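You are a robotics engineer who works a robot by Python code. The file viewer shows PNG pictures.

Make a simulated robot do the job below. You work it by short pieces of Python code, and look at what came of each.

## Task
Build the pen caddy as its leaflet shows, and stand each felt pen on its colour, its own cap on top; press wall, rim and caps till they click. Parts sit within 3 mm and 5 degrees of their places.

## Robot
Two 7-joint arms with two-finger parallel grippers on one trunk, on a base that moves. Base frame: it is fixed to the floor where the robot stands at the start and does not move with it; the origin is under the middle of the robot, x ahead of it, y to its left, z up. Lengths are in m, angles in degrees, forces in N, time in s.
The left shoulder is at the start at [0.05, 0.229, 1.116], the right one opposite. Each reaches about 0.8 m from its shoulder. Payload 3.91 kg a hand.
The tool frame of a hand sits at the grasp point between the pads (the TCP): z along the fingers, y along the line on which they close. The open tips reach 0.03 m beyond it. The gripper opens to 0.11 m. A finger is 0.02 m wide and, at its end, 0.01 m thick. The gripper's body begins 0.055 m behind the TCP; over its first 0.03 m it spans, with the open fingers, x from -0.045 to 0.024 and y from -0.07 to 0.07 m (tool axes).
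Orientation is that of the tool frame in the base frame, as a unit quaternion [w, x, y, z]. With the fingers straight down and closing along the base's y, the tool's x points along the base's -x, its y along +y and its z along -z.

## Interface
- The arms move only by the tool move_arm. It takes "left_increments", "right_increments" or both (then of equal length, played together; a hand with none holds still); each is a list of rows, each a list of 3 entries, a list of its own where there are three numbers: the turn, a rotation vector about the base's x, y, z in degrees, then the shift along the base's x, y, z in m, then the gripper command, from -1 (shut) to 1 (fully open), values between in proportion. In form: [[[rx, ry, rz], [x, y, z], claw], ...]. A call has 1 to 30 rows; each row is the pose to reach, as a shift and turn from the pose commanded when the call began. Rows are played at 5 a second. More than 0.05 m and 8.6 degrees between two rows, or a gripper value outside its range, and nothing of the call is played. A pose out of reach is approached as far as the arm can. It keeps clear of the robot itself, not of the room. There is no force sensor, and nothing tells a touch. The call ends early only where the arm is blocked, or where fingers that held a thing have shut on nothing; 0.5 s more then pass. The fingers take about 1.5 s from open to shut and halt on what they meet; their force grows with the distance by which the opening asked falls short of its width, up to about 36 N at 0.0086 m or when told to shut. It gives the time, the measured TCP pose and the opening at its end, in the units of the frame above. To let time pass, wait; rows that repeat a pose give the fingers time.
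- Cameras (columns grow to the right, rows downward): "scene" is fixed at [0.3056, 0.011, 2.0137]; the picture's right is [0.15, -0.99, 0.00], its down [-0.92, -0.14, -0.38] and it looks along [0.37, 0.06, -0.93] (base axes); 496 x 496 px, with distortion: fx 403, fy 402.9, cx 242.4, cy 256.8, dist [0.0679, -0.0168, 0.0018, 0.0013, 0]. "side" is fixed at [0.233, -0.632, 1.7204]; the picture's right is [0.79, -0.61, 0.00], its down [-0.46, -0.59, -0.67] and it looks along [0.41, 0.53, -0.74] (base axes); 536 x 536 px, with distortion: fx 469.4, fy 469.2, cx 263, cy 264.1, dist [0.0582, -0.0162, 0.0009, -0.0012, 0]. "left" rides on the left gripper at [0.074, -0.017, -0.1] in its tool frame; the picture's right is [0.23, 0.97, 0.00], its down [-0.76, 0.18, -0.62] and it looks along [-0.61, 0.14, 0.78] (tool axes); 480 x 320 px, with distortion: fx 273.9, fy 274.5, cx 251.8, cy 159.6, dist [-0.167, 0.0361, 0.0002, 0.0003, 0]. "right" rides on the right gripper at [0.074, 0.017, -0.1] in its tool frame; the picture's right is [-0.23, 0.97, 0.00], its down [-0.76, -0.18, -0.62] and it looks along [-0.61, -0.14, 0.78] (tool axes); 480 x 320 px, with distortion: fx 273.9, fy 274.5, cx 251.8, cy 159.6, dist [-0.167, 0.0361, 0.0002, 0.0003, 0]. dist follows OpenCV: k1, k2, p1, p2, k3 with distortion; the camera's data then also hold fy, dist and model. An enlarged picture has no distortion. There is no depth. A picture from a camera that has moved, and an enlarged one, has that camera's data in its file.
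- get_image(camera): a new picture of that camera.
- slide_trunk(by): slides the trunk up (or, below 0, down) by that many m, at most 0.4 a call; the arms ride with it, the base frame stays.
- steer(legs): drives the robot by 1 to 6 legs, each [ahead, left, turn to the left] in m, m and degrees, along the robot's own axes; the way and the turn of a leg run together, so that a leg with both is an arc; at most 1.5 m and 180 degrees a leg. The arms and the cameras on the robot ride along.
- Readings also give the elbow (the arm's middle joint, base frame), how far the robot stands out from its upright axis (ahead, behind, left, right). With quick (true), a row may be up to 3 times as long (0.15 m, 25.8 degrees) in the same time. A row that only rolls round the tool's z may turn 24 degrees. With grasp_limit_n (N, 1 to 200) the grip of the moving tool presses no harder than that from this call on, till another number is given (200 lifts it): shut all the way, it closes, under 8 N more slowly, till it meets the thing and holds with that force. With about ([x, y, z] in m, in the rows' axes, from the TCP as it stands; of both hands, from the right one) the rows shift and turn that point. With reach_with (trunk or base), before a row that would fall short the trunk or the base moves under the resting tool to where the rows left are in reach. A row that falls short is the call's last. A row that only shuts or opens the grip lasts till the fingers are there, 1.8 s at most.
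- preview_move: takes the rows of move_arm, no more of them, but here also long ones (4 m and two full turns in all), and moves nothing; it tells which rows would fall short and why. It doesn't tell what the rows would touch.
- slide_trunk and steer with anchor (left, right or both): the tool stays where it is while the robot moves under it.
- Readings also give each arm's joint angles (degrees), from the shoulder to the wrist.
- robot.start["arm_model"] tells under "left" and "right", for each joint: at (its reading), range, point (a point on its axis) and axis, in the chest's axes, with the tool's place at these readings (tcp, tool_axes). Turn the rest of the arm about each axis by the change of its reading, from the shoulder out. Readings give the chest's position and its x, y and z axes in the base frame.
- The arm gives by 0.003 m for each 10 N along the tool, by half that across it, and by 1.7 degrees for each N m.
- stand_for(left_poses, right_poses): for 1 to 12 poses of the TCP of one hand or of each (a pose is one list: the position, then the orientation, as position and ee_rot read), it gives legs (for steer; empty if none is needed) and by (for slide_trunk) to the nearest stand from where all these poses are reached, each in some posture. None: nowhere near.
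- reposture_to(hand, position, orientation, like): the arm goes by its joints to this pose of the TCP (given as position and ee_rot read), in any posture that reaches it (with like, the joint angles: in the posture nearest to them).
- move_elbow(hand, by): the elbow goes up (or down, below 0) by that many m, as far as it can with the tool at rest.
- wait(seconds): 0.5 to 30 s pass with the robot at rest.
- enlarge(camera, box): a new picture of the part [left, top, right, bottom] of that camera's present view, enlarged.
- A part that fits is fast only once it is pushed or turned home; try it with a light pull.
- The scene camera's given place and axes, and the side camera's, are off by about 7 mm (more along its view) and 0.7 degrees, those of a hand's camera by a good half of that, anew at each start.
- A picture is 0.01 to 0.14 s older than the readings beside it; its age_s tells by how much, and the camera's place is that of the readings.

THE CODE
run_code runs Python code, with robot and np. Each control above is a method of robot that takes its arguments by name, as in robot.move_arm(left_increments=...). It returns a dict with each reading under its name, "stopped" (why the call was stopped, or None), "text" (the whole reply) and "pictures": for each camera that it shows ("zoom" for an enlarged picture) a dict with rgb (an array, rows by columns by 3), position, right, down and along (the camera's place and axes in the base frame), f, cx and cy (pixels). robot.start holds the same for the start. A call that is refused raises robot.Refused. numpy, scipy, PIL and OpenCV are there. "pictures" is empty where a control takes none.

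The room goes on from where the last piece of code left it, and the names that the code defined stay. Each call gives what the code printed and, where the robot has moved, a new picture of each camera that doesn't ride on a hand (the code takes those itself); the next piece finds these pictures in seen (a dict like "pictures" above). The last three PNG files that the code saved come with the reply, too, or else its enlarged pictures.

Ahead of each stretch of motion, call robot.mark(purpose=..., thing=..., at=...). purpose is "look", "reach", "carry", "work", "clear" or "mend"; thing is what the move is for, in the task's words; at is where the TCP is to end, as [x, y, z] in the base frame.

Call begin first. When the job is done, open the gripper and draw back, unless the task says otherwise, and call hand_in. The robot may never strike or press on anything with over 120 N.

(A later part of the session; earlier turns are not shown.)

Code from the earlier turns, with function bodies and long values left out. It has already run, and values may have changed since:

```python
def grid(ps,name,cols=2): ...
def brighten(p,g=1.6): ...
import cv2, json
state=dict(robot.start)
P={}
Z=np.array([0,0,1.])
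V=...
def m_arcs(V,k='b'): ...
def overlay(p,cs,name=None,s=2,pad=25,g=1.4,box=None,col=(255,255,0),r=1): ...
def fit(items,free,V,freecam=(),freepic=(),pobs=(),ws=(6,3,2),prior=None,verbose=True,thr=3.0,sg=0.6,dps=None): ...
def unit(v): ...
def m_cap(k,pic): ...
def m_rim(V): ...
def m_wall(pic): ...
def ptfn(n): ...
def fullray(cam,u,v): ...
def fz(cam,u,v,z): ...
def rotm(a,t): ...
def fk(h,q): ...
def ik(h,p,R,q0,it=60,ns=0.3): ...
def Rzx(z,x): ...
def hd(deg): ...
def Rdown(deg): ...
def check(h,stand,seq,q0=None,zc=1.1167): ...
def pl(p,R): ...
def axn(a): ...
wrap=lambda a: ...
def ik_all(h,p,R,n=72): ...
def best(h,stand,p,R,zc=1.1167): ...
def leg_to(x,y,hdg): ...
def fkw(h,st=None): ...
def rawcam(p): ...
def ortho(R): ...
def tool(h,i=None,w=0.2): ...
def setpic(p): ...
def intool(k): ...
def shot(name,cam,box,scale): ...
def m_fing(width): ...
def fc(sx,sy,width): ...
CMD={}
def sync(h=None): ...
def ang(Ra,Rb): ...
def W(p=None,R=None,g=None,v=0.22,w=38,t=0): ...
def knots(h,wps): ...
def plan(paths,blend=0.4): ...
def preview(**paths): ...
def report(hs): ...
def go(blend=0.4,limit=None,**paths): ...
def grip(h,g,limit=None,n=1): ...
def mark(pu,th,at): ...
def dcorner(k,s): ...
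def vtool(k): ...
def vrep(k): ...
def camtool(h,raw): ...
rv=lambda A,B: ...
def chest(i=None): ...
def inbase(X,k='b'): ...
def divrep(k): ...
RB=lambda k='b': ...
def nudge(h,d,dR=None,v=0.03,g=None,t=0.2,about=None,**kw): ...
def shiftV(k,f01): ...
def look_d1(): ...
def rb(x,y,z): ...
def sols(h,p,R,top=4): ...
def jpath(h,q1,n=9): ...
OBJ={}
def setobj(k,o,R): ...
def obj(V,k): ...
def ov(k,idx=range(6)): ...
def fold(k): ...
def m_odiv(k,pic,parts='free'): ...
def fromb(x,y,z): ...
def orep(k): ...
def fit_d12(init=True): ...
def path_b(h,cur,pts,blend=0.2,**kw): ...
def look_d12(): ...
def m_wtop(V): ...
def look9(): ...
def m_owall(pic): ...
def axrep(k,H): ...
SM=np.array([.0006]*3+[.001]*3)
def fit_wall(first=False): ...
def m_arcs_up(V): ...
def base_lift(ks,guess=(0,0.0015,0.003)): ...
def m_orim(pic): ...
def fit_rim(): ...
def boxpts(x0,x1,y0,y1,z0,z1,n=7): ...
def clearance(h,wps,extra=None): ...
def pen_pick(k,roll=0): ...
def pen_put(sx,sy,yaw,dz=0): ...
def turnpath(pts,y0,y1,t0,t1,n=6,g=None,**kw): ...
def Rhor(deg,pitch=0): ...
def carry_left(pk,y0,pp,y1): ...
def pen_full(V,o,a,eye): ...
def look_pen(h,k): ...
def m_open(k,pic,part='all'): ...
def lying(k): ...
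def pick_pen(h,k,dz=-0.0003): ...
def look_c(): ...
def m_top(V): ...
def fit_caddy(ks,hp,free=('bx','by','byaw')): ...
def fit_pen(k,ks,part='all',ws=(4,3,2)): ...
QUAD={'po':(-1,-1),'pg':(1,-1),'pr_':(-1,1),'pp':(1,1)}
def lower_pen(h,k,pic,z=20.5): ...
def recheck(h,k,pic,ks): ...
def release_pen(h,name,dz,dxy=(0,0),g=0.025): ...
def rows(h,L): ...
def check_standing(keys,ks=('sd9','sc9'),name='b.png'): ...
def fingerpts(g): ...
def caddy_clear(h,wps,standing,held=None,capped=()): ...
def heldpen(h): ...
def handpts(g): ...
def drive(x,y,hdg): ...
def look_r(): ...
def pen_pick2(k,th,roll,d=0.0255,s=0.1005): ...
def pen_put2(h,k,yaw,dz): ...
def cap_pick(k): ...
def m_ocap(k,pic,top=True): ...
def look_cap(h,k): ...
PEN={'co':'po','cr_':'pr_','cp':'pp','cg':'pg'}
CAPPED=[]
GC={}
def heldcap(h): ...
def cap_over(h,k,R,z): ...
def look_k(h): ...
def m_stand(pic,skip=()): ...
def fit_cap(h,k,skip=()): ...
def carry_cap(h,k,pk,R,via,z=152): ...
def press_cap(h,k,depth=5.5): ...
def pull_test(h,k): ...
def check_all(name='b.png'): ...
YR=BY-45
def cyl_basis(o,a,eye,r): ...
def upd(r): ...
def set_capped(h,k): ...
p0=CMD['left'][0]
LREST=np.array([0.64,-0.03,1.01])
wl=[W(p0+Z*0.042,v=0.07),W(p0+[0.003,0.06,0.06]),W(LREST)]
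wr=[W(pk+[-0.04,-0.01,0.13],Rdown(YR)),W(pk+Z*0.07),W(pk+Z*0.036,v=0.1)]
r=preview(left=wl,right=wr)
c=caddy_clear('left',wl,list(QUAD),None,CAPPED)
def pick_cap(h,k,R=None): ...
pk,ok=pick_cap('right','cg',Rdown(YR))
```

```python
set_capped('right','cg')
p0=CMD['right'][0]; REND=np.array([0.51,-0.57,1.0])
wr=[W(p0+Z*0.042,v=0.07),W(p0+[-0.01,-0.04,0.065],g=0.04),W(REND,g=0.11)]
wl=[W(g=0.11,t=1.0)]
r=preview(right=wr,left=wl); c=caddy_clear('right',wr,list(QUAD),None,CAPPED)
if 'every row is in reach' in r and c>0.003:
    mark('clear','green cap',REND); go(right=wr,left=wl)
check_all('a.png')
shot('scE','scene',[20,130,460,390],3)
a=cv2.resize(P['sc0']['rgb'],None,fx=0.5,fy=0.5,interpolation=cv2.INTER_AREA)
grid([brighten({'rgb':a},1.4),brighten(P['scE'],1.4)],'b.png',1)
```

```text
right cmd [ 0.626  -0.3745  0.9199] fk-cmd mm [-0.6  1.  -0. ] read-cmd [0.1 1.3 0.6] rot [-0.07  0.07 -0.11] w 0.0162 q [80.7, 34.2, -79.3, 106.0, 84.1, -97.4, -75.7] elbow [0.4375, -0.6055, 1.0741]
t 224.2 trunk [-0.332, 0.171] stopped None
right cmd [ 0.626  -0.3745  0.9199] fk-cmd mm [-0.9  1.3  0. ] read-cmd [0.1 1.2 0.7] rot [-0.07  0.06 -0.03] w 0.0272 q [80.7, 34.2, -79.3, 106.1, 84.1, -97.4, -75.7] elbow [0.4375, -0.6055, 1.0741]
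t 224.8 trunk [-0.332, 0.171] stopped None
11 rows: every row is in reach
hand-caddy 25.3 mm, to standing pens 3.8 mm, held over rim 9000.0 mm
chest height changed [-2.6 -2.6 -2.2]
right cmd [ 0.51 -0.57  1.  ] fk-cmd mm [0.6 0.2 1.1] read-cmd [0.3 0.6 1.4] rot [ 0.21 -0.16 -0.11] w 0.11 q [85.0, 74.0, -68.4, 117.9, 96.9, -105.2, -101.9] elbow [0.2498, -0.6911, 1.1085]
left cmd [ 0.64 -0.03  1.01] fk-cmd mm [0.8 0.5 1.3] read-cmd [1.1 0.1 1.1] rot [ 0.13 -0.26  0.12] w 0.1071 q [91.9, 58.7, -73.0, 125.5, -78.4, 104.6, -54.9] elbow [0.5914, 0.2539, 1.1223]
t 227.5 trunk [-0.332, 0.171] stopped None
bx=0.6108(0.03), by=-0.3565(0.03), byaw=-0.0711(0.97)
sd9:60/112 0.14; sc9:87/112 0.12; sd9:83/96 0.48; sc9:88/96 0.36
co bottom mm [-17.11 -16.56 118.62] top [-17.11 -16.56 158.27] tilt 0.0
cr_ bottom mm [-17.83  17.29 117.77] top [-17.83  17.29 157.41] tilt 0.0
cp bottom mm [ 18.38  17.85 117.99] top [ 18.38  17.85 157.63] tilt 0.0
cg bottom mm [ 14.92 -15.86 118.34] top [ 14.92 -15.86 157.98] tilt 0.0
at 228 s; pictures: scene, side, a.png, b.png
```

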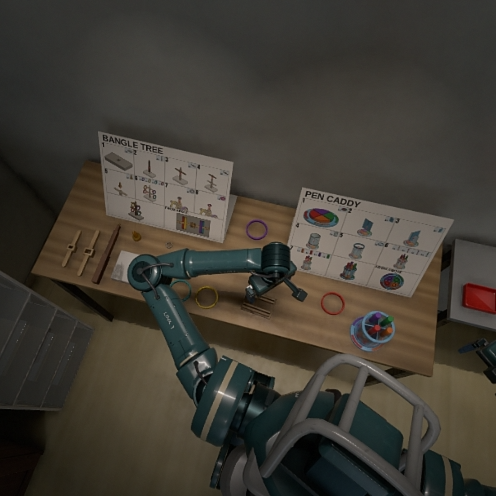

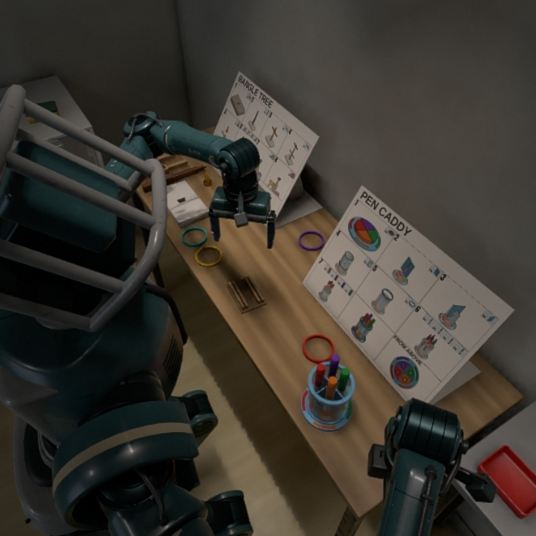

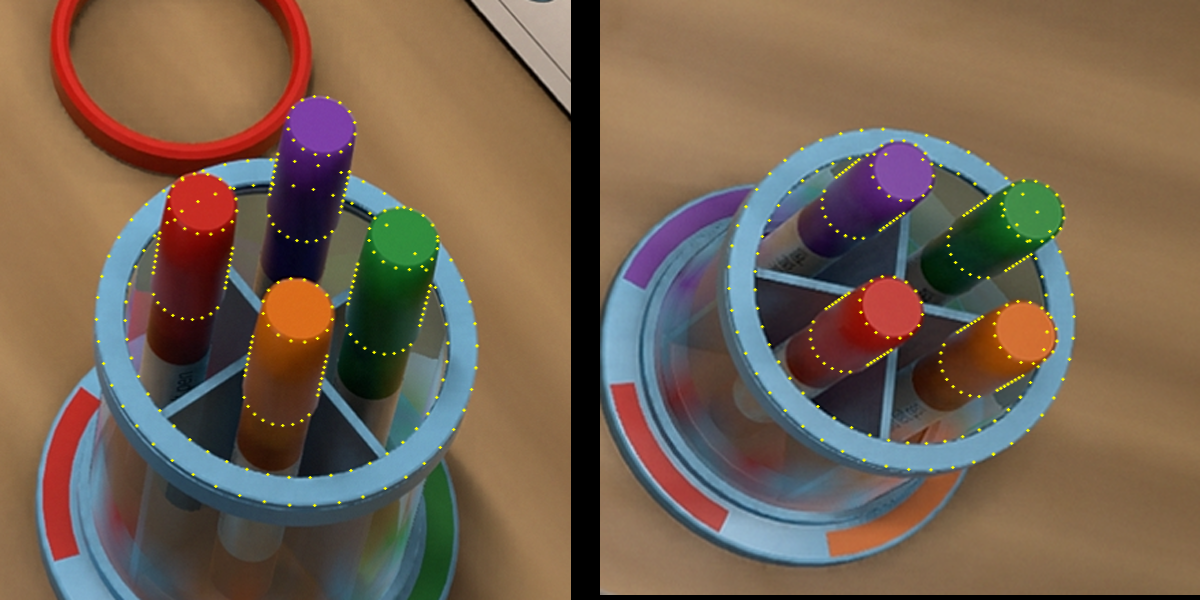

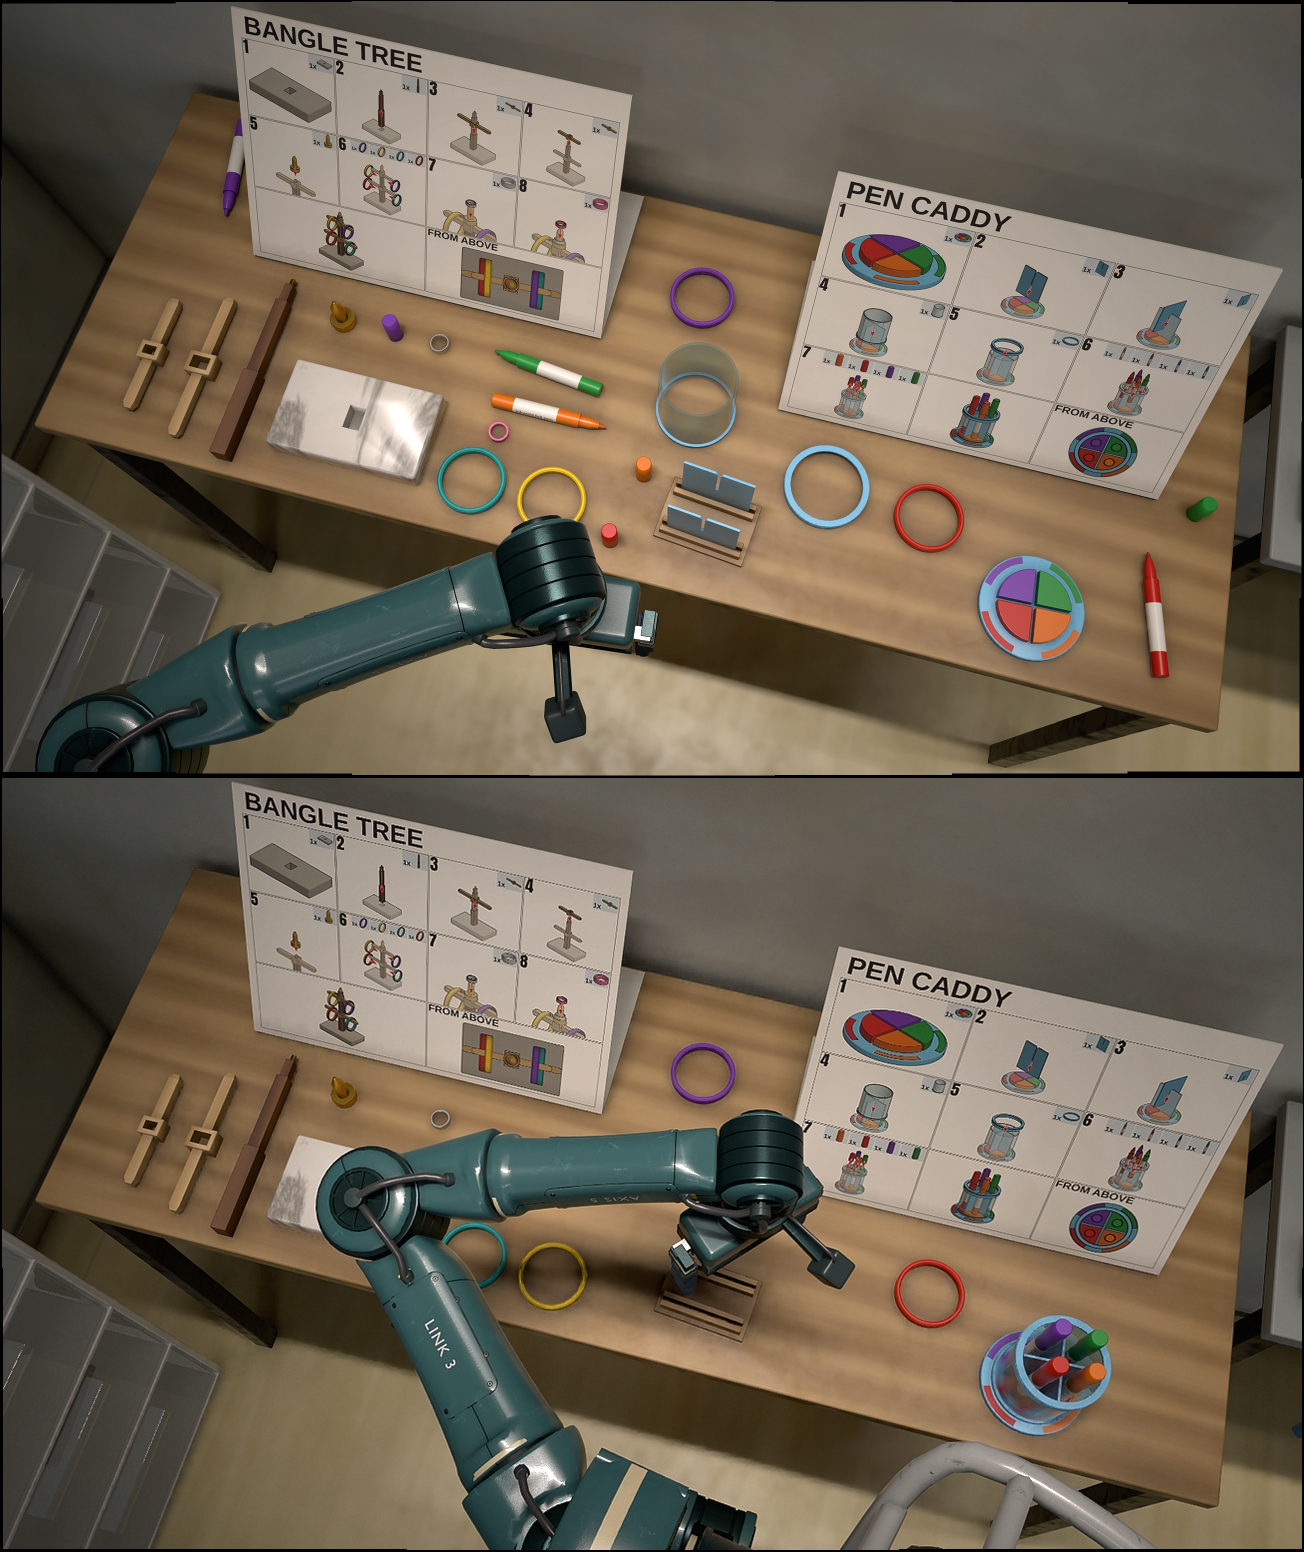

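```python
import inspect
check_all('a.png')
print(OBJ['cg'], OBJ['pg'])
print(CMD['right'])
```

```text
bx=0.6108(0.03), by=-0.3565(0.03), byaw=-0.0711(0.97)
sd9:60/112 0.16; sc9:87/112 0.13; sd9:83/96 0.52; sc9:88/96 0.37
co bottom mm [-17.05 -16.58 118.49] top [-17.05 -16.58 158.14] tilt 0.0
cr_ bottom mm [-17.82  17.27 117.79] top [-17.82  17.27 157.44] tilt 0.0
cp bottom mm [ 18.41  17.89 117.9 ] top [ 18.41  17.89 157.55] tilt 0.0
cg bottom mm [ 14.91 -15.87 118.37] top [ 14.91 -15.87 158.01] tilt 0.0
(array([ 0.6245, -0.3734,  0.878 ]), array([[1., 0., 0.],
       [0., 1., 0.],
       [0., 0., 1.]])) (array([ 0.6245, -0.3734,  0.7777]), array([[1., 0., 0.],
       [0., 1., 0.],
       [0., 0., 1.]]))
[array([ 0.51, -0.57,  1.  ]), array([[ 0.654 , -0.7565,  0.    ],
       [-0.7565, -0.654 ,  0.    ],
       [-0.    ,  0.    , -1.    ]]), np.float64(0.11000000000000004)]
at 228 s; pictures: a.png
```

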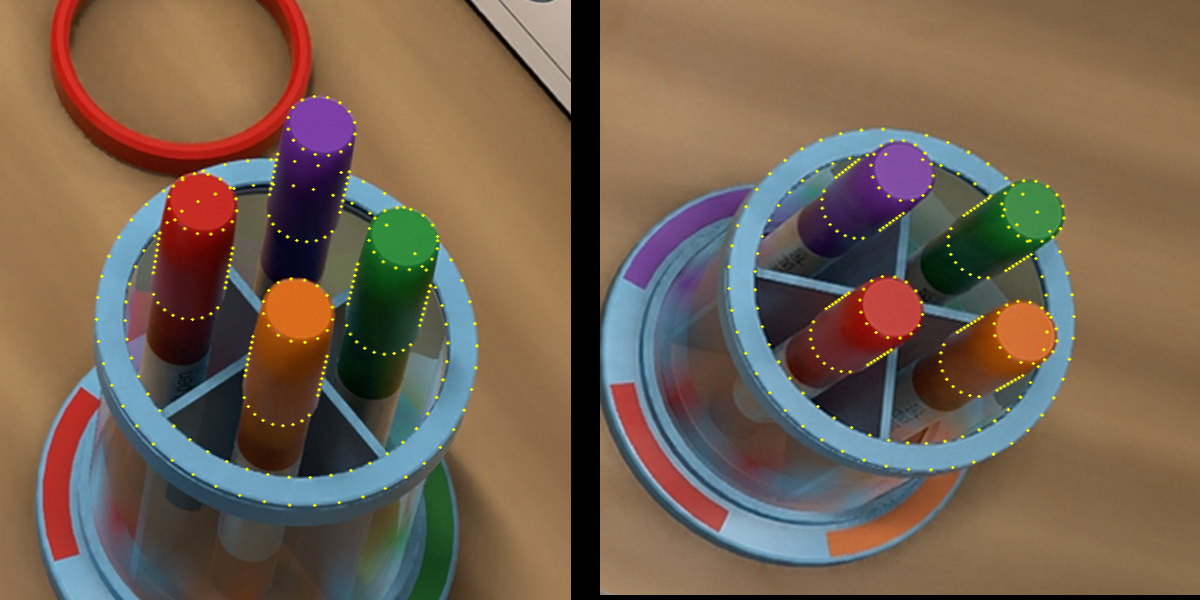

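```python
h='right'
c=OBJ['cg'][0].copy(); R=Rdown(YR)
print(GC[h], YR)
tg=c-R@GC[h][0]; print('grip tcp',tg)
wps=[W(np.r_[tg[:2]+(np.array([0.51,-0.57])-tg[:2])*0.15,0.985],R,0.035,v=0.2),W(np.r_[tg[:2],0.962],R,0.028,v=0.08)]
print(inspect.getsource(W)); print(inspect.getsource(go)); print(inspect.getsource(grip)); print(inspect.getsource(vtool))
preview(right=wps)
caddy_clear(h,wps+[W(tg,R,0.028,v=0.04)],['po','pr_','pp'],None,CAPPED)
caddy_clear(h,wps+[W(tg,R,0.028,v=0.04)],['pg'],None,CAPPED)
```

```text
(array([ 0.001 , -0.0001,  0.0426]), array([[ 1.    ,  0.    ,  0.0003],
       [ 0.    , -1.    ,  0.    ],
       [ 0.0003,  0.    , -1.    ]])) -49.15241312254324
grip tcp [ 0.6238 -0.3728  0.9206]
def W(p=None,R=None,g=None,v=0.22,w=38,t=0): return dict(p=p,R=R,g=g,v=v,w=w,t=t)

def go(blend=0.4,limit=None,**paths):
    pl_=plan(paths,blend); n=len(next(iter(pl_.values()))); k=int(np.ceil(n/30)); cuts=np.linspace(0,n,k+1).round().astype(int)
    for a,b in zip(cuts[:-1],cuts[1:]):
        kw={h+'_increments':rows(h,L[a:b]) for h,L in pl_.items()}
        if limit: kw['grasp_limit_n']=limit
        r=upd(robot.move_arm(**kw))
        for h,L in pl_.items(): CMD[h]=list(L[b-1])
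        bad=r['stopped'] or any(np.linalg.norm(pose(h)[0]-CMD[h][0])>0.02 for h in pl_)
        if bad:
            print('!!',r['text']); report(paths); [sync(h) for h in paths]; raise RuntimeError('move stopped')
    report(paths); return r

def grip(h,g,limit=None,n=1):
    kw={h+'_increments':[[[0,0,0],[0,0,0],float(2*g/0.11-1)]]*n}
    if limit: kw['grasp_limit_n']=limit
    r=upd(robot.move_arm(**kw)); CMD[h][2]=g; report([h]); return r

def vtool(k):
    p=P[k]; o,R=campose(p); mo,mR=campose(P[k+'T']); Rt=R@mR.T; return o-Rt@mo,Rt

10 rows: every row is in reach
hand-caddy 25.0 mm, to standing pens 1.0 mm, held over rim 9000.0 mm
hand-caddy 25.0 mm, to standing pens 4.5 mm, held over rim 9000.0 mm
at 228 s; pictures: scene, side
```

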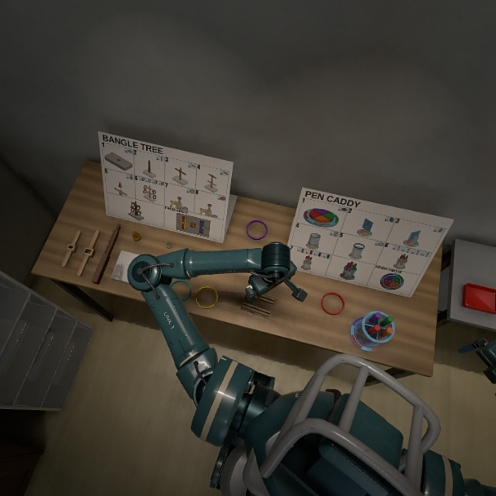

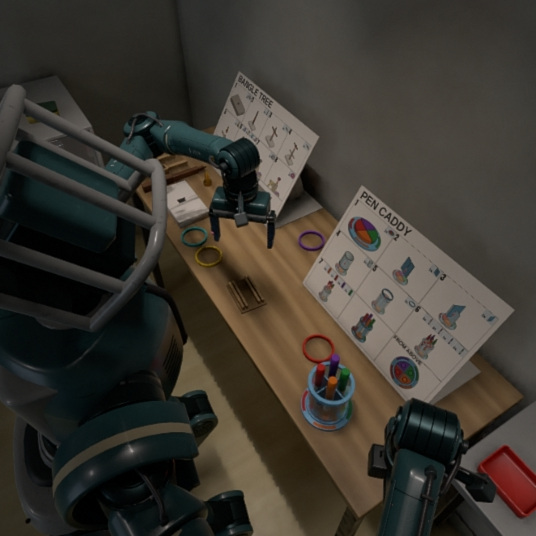

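```python
for off in (0.001,0.002,0.003):
  for z in (0.921,0.925):
    tg=np.r_[c[:2]+R[:2,0]*off,z]
    wps=[W(np.r_[tg[:2]+(np.array([0.51,-0.57])-tg[:2])*0.15,0.98],R,0.035,v=0.2),W(np.r_[tg[:2],0.962],R,0.027,v=0.08)]
    print(off,z,end=' '); caddy_clear(h,wps+[W(tg,R,0.027,v=0.04)],['po','pr_','pp'],None,CAPPED)
F=fingerpts(0.027); print(F.min(0),F.max(0))
for L in plan({h:wps})[h]: print(L[0],L[2])
```

```text
0.001 0.921 hand-caddy 25.3 mm, to standing pens 3.0 mm, held over rim 9000.0 mm
0.001 0.925 hand-caddy 29.3 mm, to standing pens 3.3 mm, held over rim 9000.0 mm
0.002 0.921 hand-caddy 25.3 mm, to standing pens 4.0 mm, held over rim 9000.0 mm
0.002 0.925 hand-caddy 29.3 mm, to standing pens 4.2 mm, held over rim 9000.0 mm
0.003 0.921 hand-caddy 25.3 mm, to standing pens 5.0 mm, held over rim 9000.0 mm
0.003 0.925 hand-caddy 29.3 mm, to standing pens 5.2 mm, held over rim 9000.0 mm
[-0.065 -0.065 -0.11 ] [0.024 0.065 0.03 ]
[ 0.5149 -0.5618  0.999 ] 0.10625857903159343
[ 0.5285 -0.5391  0.9963] 0.09596967136847513
[ 0.547  -0.5082  0.9925] 0.0819393427369502
[ 0.5656 -0.4773  0.9888] 0.06790901410542527
[ 0.5841 -0.4464  0.985 ] 0.05387868547390036
[ 0.6012 -0.418   0.9809] 0.04120237047142002
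[ 0.6128 -0.3985  0.9754] 0.03347426384944401
[ 0.6199 -0.3867  0.9688] 0.03001382130930875
[ 0.6247 -0.3786  0.9638] 0.027803685682482333
[ 0.6265 -0.3757  0.962 ] 0.02700000000000001
at 228 s; pictures: none, as the robot has not moved
```

```python
tg=np.r_[c[:2]+R[:2,0]*0.002,0.921]
wps=[W(np.r_[tg[:2]+(np.array([0.51,-0.57])-tg[:2])*0.15,0.98],R,0.035,v=0.2),W(np.r_[tg[:2],0.960],R,0.027,v=0.07)]
mark('mend','green felt pen',tg)
go(right=wps)
shot('r9','right',[140,0,360,230],3); shot('sd9','side',[285,335,374,424],6); shot('sc9','scene',[340,280,422,362],6)
n='r9'
fit([(n,m_top),(n,m_stand(n)),(n,m_arcs,0.7)],[],V,freepic=[n],ws=(8,4,2),dps=SM,thr=2); vrep(n)
t,Rt=vtool(n); print('tcp caddy mm',inbase(t)*1e3,'want',inbase(tg)*1e3, 'cap in tool',Rt.T@(c-t)*1e3)
grid([overlay(P[p],m_top(V)+m_stand(p)(V),s=600,pad=40,g=1.5) for p in ('r9','sd9')],'a.png',2)
```

```text
right cmd [ 0.6258 -0.3749  0.96  ] fk-cmd mm [-0.7  0.5  0.5] read-cmd [-2.9  1.2 -0.4] rot [ 0.02 -0.2  -0.24] w 0.0289 q [85.6, 34.1, -77.3, 105.9, 89.1, -100.7, -75.0] elbow [0.4426, -0.6067, 1.0934]
t 230.0 trunk [-0.332, 0.171] stopped None

r9:70/96 0.56; r9:98/164 0.66; r9:74/112 0.35
r9 vision [ 0.6241 -0.3737  0.9599] fk-vis [ 1.1 -0.7  0.6] [ 0.07 -0.04 -0.01] read-vis [-1.2 -0.  -0.3] [0.12 0.02 0.12] chest [0.2414, -0.1482, 1.1108]
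tcp caddy mm [ 14.4633 -16.1763 200.1699] want [ 16.3224 -17.2838 161.3167] cap in tool [-0.1385 -0.4119 81.8045]
at 230 s; pictures: scene, side, a.png
```

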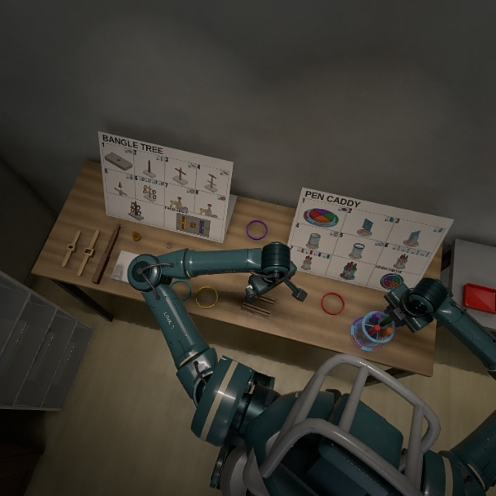

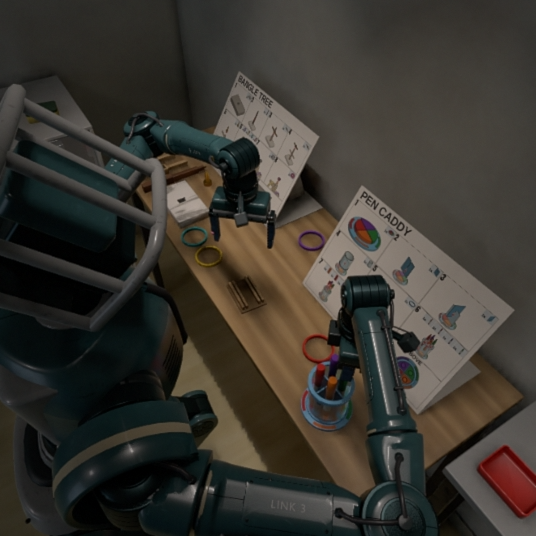

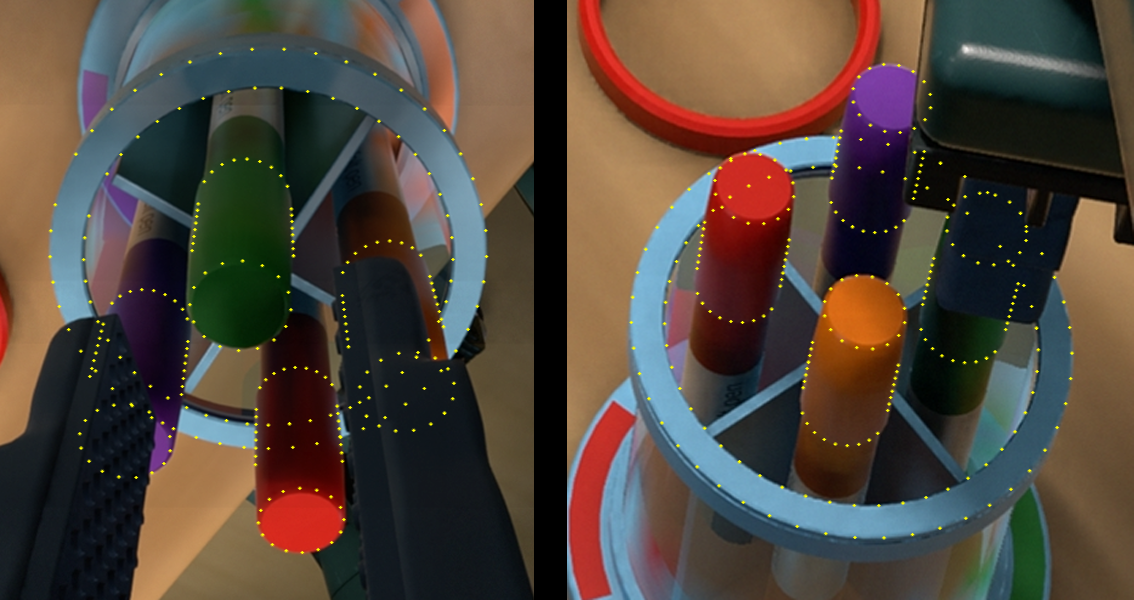

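```python
p=tg+np.array([0.0013,-0.0008,0.0])
mark('mend','green felt pen',p)
go(right=[W(np.r_[p[:2],0.950],v=0.04),W(p,v=0.045)],blend=0.2)
grip(h,0.0,limit=28)
look_k(h)
n='r9'
fit([(n,m_top),(n,m_stand(n,('pg',))),(n,m_arcs,0.7)],[],V,freepic=[n],ws=(8,4,2),dps=SM,thr=2); vrep(n)
t,Rt=vtool(n); g0=Rt.T@(c-t); print('tcp',inbase(t)*1e3,'cap in tool',g0*1e3)
GC[h]=(np.array([g0[0],0,g0[2]]),GC[h][1])
fit_cap(h,'cg',('pg',))
```

```text
right cmd [ 0.6271 -0.3757  0.921 ] fk-cmd mm [0.1 0.9 0.7] read-cmd [-0.4 -0.1  0.7] rot [ 0.02 -0.06 -0.13] w 0.0271 q [81.6, 34.3, -79.5, 105.7, 84.8, -97.3, -76.0] elbow [0.4405, -0.6074, 1.0759]
t 231.6 trunk [-0.332, 0.171] stopped None
right cmd [ 0.6271 -0.3757  0.921 ] fk-cmd mm [-0.2  0.   0.2] read-cmd [-0.5 -0.2  0.7] rot [-0.04  0.01 -0.19] w 0.0159 q [81.6, 34.4, -79.6, 105.7, 84.8, -97.3, -76.0] elbow [0.4366, -0.6078, 1.0752]
t 232.6 trunk [-0.332, 0.171] stopped None

r9:65/96 0.26; r9:39/164 1.09; r9:67/112 0.30
r9 vision [ 0.6264 -0.3752  0.9211] fk-vis [ 0.6 -0.5  0.1] [ 0.02  0.05 -0.01] read-vis [ 0.2 -0.7  0.6] [0.06 0.04 0.06] chest [0.2414, -0.1482, 1.1108]
tcp [ 16.8618 -17.518  161.4267] cap in tool [-2.6015  0.2156 43.0574]

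r9:65/96 0.25; r9:39/164 0.96; r9:68/112 0.31
r9 vision [ 0.6264 -0.3752  0.9211] fk-vis [ 0.6 -0.5  0.1] [ 0.01  0.05 -0.01] read-vis [ 0.2 -0.7  0.6] [0.06 0.04 0.06] chest [0.2414, -0.1482, 1.1108]
cg bottom mm [ 15.06 -15.71 118.34] top [ 15.04 -15.68 157.99] tilt 0.05
cg_0=0.0003(0.05), cg_1=0.0001(0.06), cg_2=-0.0009(0.09)
r9:17/41 0.45; sd9:17/41 1.16; sc9:19/41 0.63
cg bottom mm [ 15.32 -15.6  117.48] top [ 15.29 -15.57 157.13] tilt 0.05
pg bottom mm [ 14.91 -15.87  18.  ] top [ 14.91 -15.87 128.  ] tilt 0.0
slip [ 0.0981 -0.2606  0.8567]
at 233 s; pictures: scene, side, a.png
```

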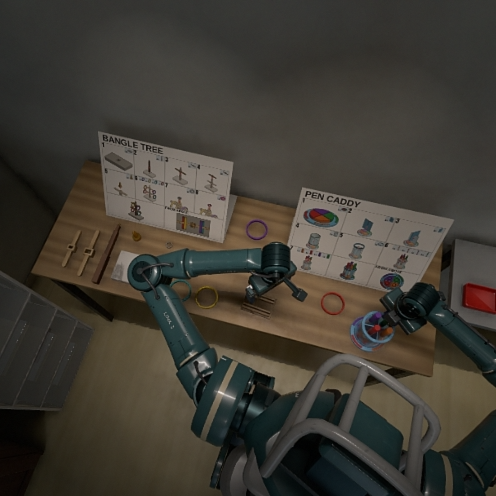

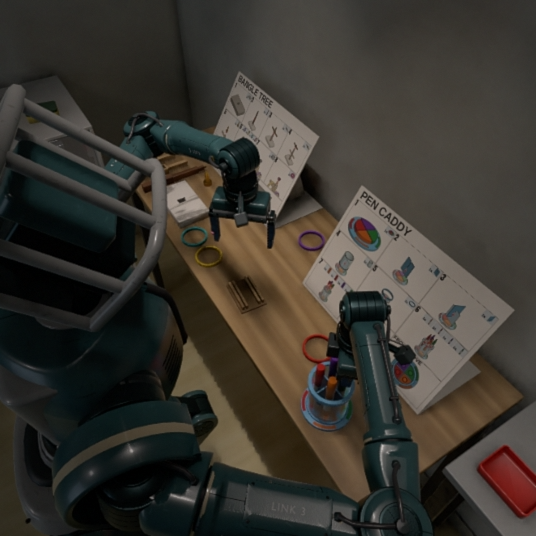

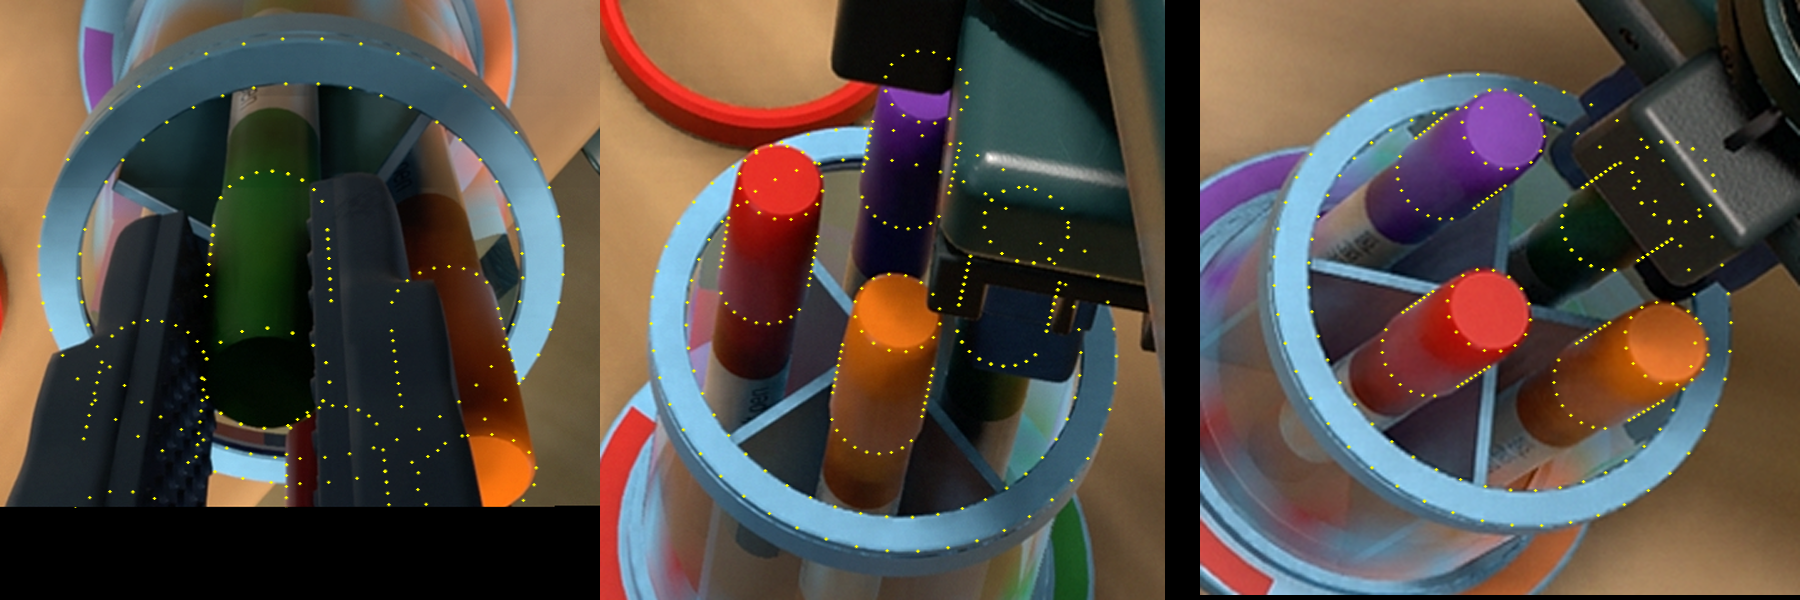

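```python
cur=np.array([15.05,-15.72,118.2])
mark('mend','green felt pen',CMD[h][0]+RB()@np.array([0.00225,-0.0016,0]))
path_b(h,cur,[(15.3,-15.9,120.5,0.01),(17.3,-17.3,120.0,0.008)])
look_k(h); fit_cap(h,'cg',('pg',))
```

```text
right cmd [ 0.6293 -0.3775  0.9228] fk-cmd mm [-0.7  0.4  0.8] read-cmd [-1.2  1.1  0.4] rot [-0.02  0.   -0.25] w 0.0159 q [81.8, 34.4, -79.4, 105.3, 85.0, -97.5, -76.3] elbow [0.4388, -0.607, 1.0781]
t 233.5 trunk [-0.332, 0.171] stopped None

r9:66/96 0.39; r9:45/164 1.15; r9:67/112 0.27
r9 vision [ 0.628  -0.3766  0.9231] fk-vis [ 0.5 -0.4  0.5] [ 0.03  0.02 -0.07] read-vis [0.1 0.2 0.1] [0.05 0.02 0.08] chest [0.2414, -0.1482, 1.1108]
cg bottom mm [ 16.77 -16.98 120.34] top [ 16.77 -16.96 159.98] tilt 0.03
cg_0=0.0003(0.05), cg_1=0.0002(0.06), cg_2=-0.0010(0.09)
r9:15/41 0.43; sd9:16/41 1.17; sc9:20/41 0.55
cg bottom mm [ 17.02 -16.73 119.32] top [ 17.02 -16.71 158.97] tilt 0.03
pg bottom mm [ 14.91 -15.87  18.  ] top [ 14.91 -15.87 128.  ] tilt 0.0
slip [-0.0036 -0.3526  1.0124]
at 234 s; pictures: scene, side, a.png
```

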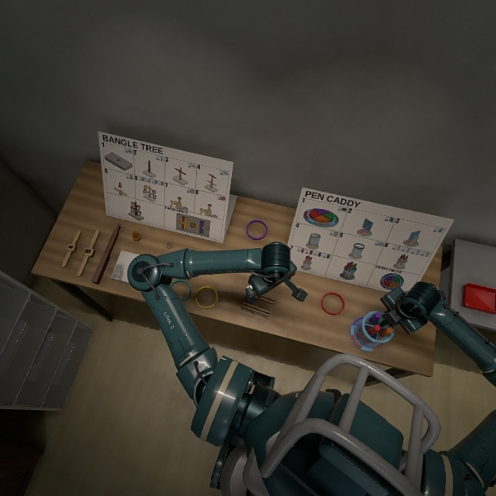

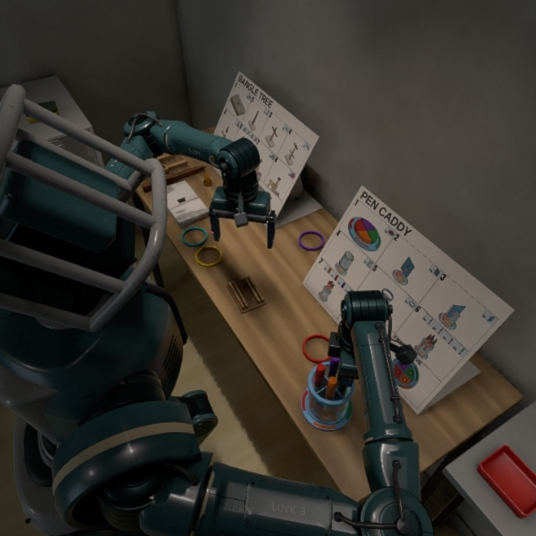

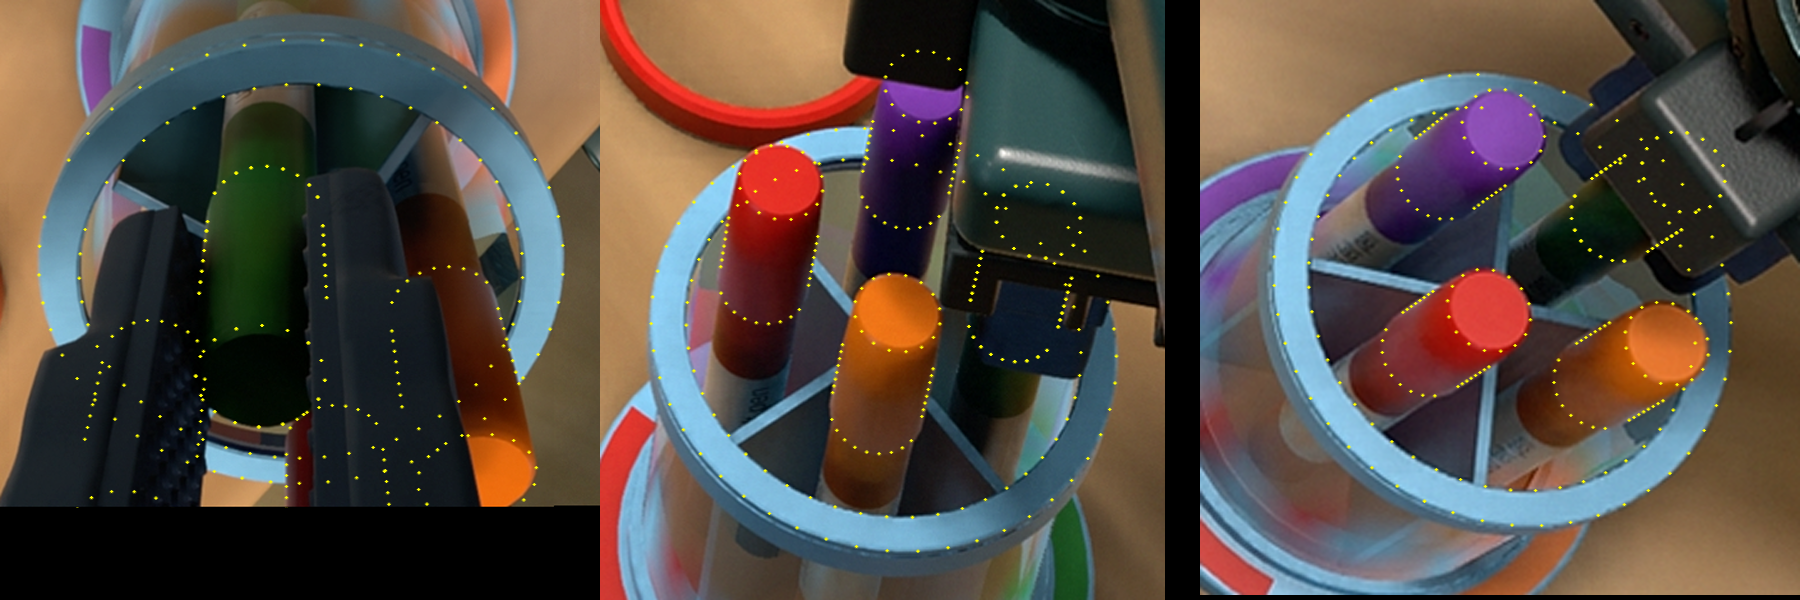

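```python
p=CMD[h][0]+np.array([0.0002,-0.0002,-0.0023])
mark('mend','green felt pen',p)
go(right=[W(p,v=0.006,t=0.4)],blend=0.2)
mark('clear','green felt pen',[0.51,-0.57,1.0])
grip(h,0.027)
look_k(h); fit_cap(h,'cg',('pg',))
```

```text
right cmd [ 0.6295 -0.3777  0.9205] fk-cmd mm [0.3 1.  1. ] read-cmd [0.8 1.6 2. ] rot [-0.1   0.02 -0.21] w 0.0159 q [81.6, 34.2, -79.5, 105.0, 84.7, -97.4, -76.5] elbow [0.4382, -0.6043, 1.0746]
t 234.6 trunk [-0.332, 0.171] stopped None
right cmd [ 0.6295 -0.3777  0.9205] fk-cmd mm [0.4 1.  0.5] read-cmd [-0.6  1.   0.4] rot [-0.13 -0.03 -0.21] w 0.0272 q [81.6, 34.2, -79.6, 105.0, 84.6, -97.3, -76.5] elbow [0.4382, -0.6043, 1.0746]
t 235.3 trunk [-0.332, 0.171] stopped None

r9:59/96 0.40; r9:46/164 0.70; r9:68/112 0.18
r9 vision [ 0.6293 -0.3768  0.9201] fk-vis [0.6 0.1 0.8] [ 0.07 -0.06 -0.01] read-vis [-0.4  0.1  0.8] [ 0.1   0.04 -0.04] chest [0.2414, -0.1482, 1.1108]
cg bottom mm [ 18.04 -17.22 117.4 ] top [ 18.05 -17.09 157.05] tilt 0.19
cg_0=0.0000(0.04), cg_1=-0.0003(0.05), cg_2=0.0001(0.09)
r9:31/41 0.67; sd9:19/41 1.22; sc9:20/41 0.40
cg bottom mm [ 18.08 -17.56 117.47] top [ 18.08 -17.43 157.12] tilt 0.19
pg bottom mm [ 14.91 -15.87  18.  ] top [ 14.91 -15.87 128.  ] tilt 0.0
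slip [ 0.2664  0.219  -0.0673]
at 235 s; pictures: scene, side, a.png
```

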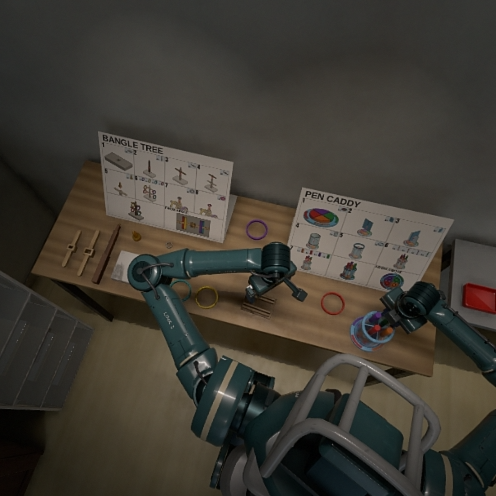

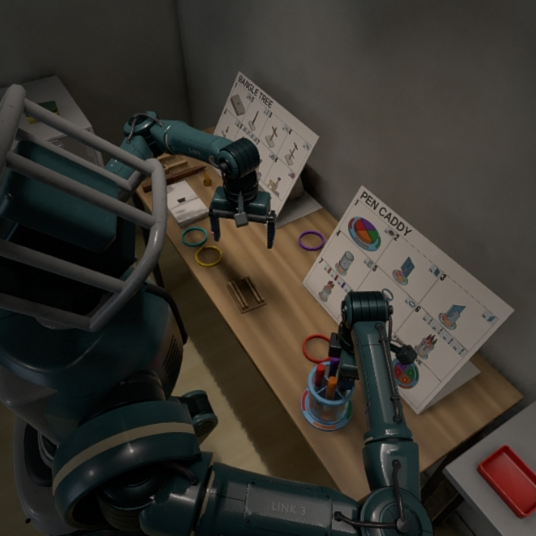

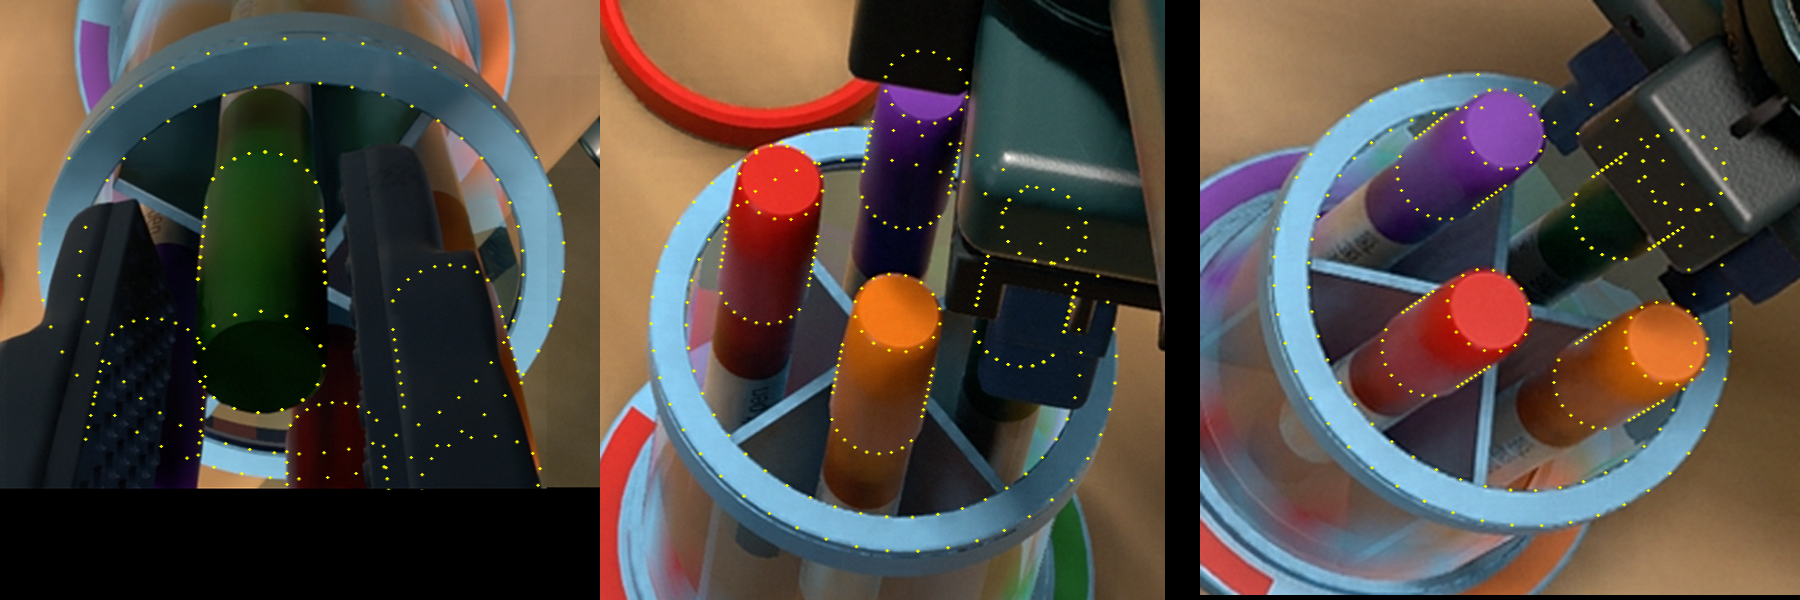

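```python
p=CMD[h][0].copy()
up=p+Z*0.042
wps=[W(up,R,0.027,v=0.045),W(up+np.array([-0.004,-0.012,0.02]),R,0.03,v=0.09),W(np.array([0.51,-0.57,1.0]),R,0.11,v=0.2)]
preview(right=wps); caddy_clear(h,wps,['po','pr_','pp','pg'],None,CAPPED)
mark('clear','green felt pen',[0.51,-0.57,1.0])
go(right=wps,blend=0.2)
check_all('a.png')
for c_,k in PEN.items():
    q=inbase(OBJ[c_][0])*1e3; print(c_, np.round(np.linalg.norm(q[:2]-17.3*np.array(QUAD[k])),2))
from PIL import Image
z=robot.enlarge(camera='side',box=[295,180,520,440])['pictures']['zoom']['rgb']; Image.fromarray(z).save('b.png')
```

```text
14 rows: every row is in reach
hand-caddy 25.6 mm, to standing pens 4.6 mm, held over rim 9000.0 mm
right cmd [ 0.51 -0.57  1.  ] fk-cmd mm [-0.5  1.4 -3.1] read-cmd [-1.1  0.6 -1.6] rot [ 0.13 -0.03  0.2 ] w 0.1098 q [85.8, 74.2, -70.2, 118.3, 96.7, -104.3, -102.0] elbow [0.2473, -0.6932, 1.1089]
t 238.5 trunk [-0.332, 0.171] stopped None
bx=0.6108(0.03), by=-0.3565(0.03), byaw=-0.0713(0.95)
sd9:63/112 0.16; sc9:87/112 0.11; sd9:82/96 0.41; sc9:89/96 0.36
co bottom mm [-17.07 -16.54 118.55] top [-17.07 -16.54 158.2 ] tilt 0.0
cr_ bottom mm [-17.82  17.28 117.78] top [-17.82  17.28 157.42] tilt 0.0
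cp bottom mm [ 18.4   17.88 117.85] top [ 18.4   17.88 157.49] tilt 0.0
cg bottom mm [ 17.78 -17.72 118.33] top [ 17.78 -17.72 157.98] tilt 0.0
co 0.8
cr_ 0.52
cp 1.25
cg 0.63
at 238 s; pictures: scene, side, a.png, b.png
```

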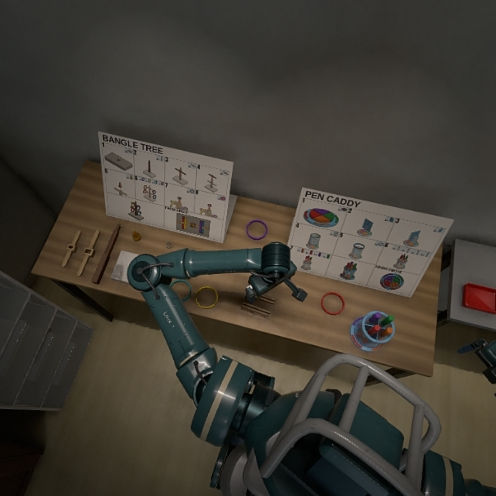

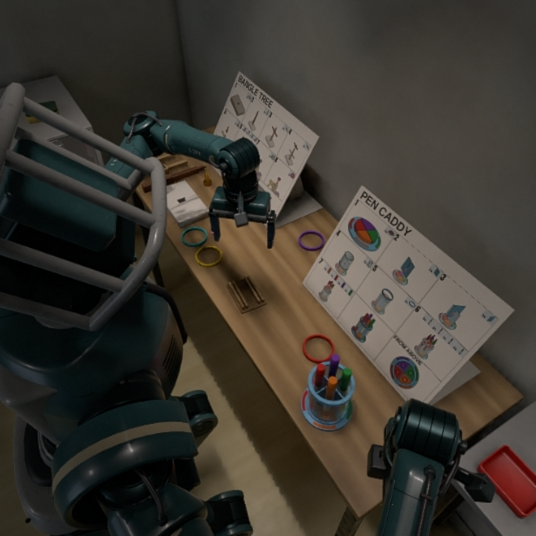

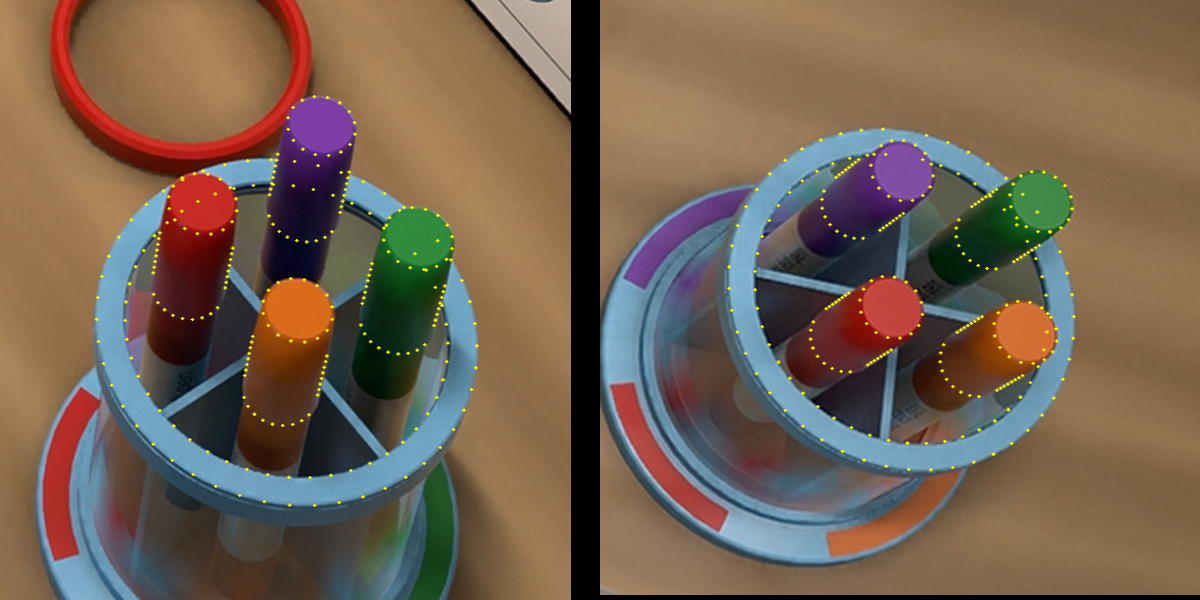

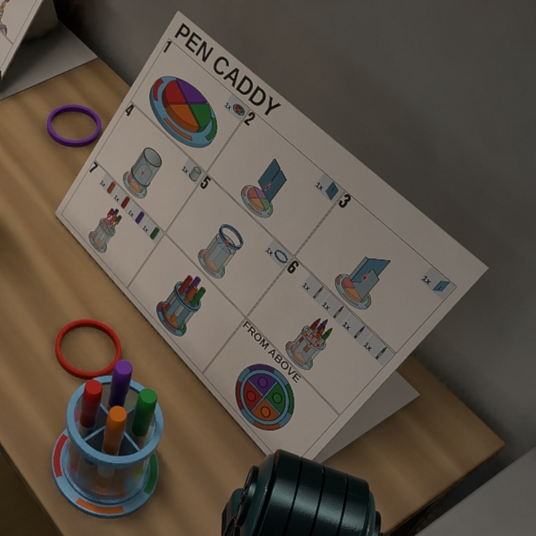

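Request:
hand_in()

```text
Handed in.
```

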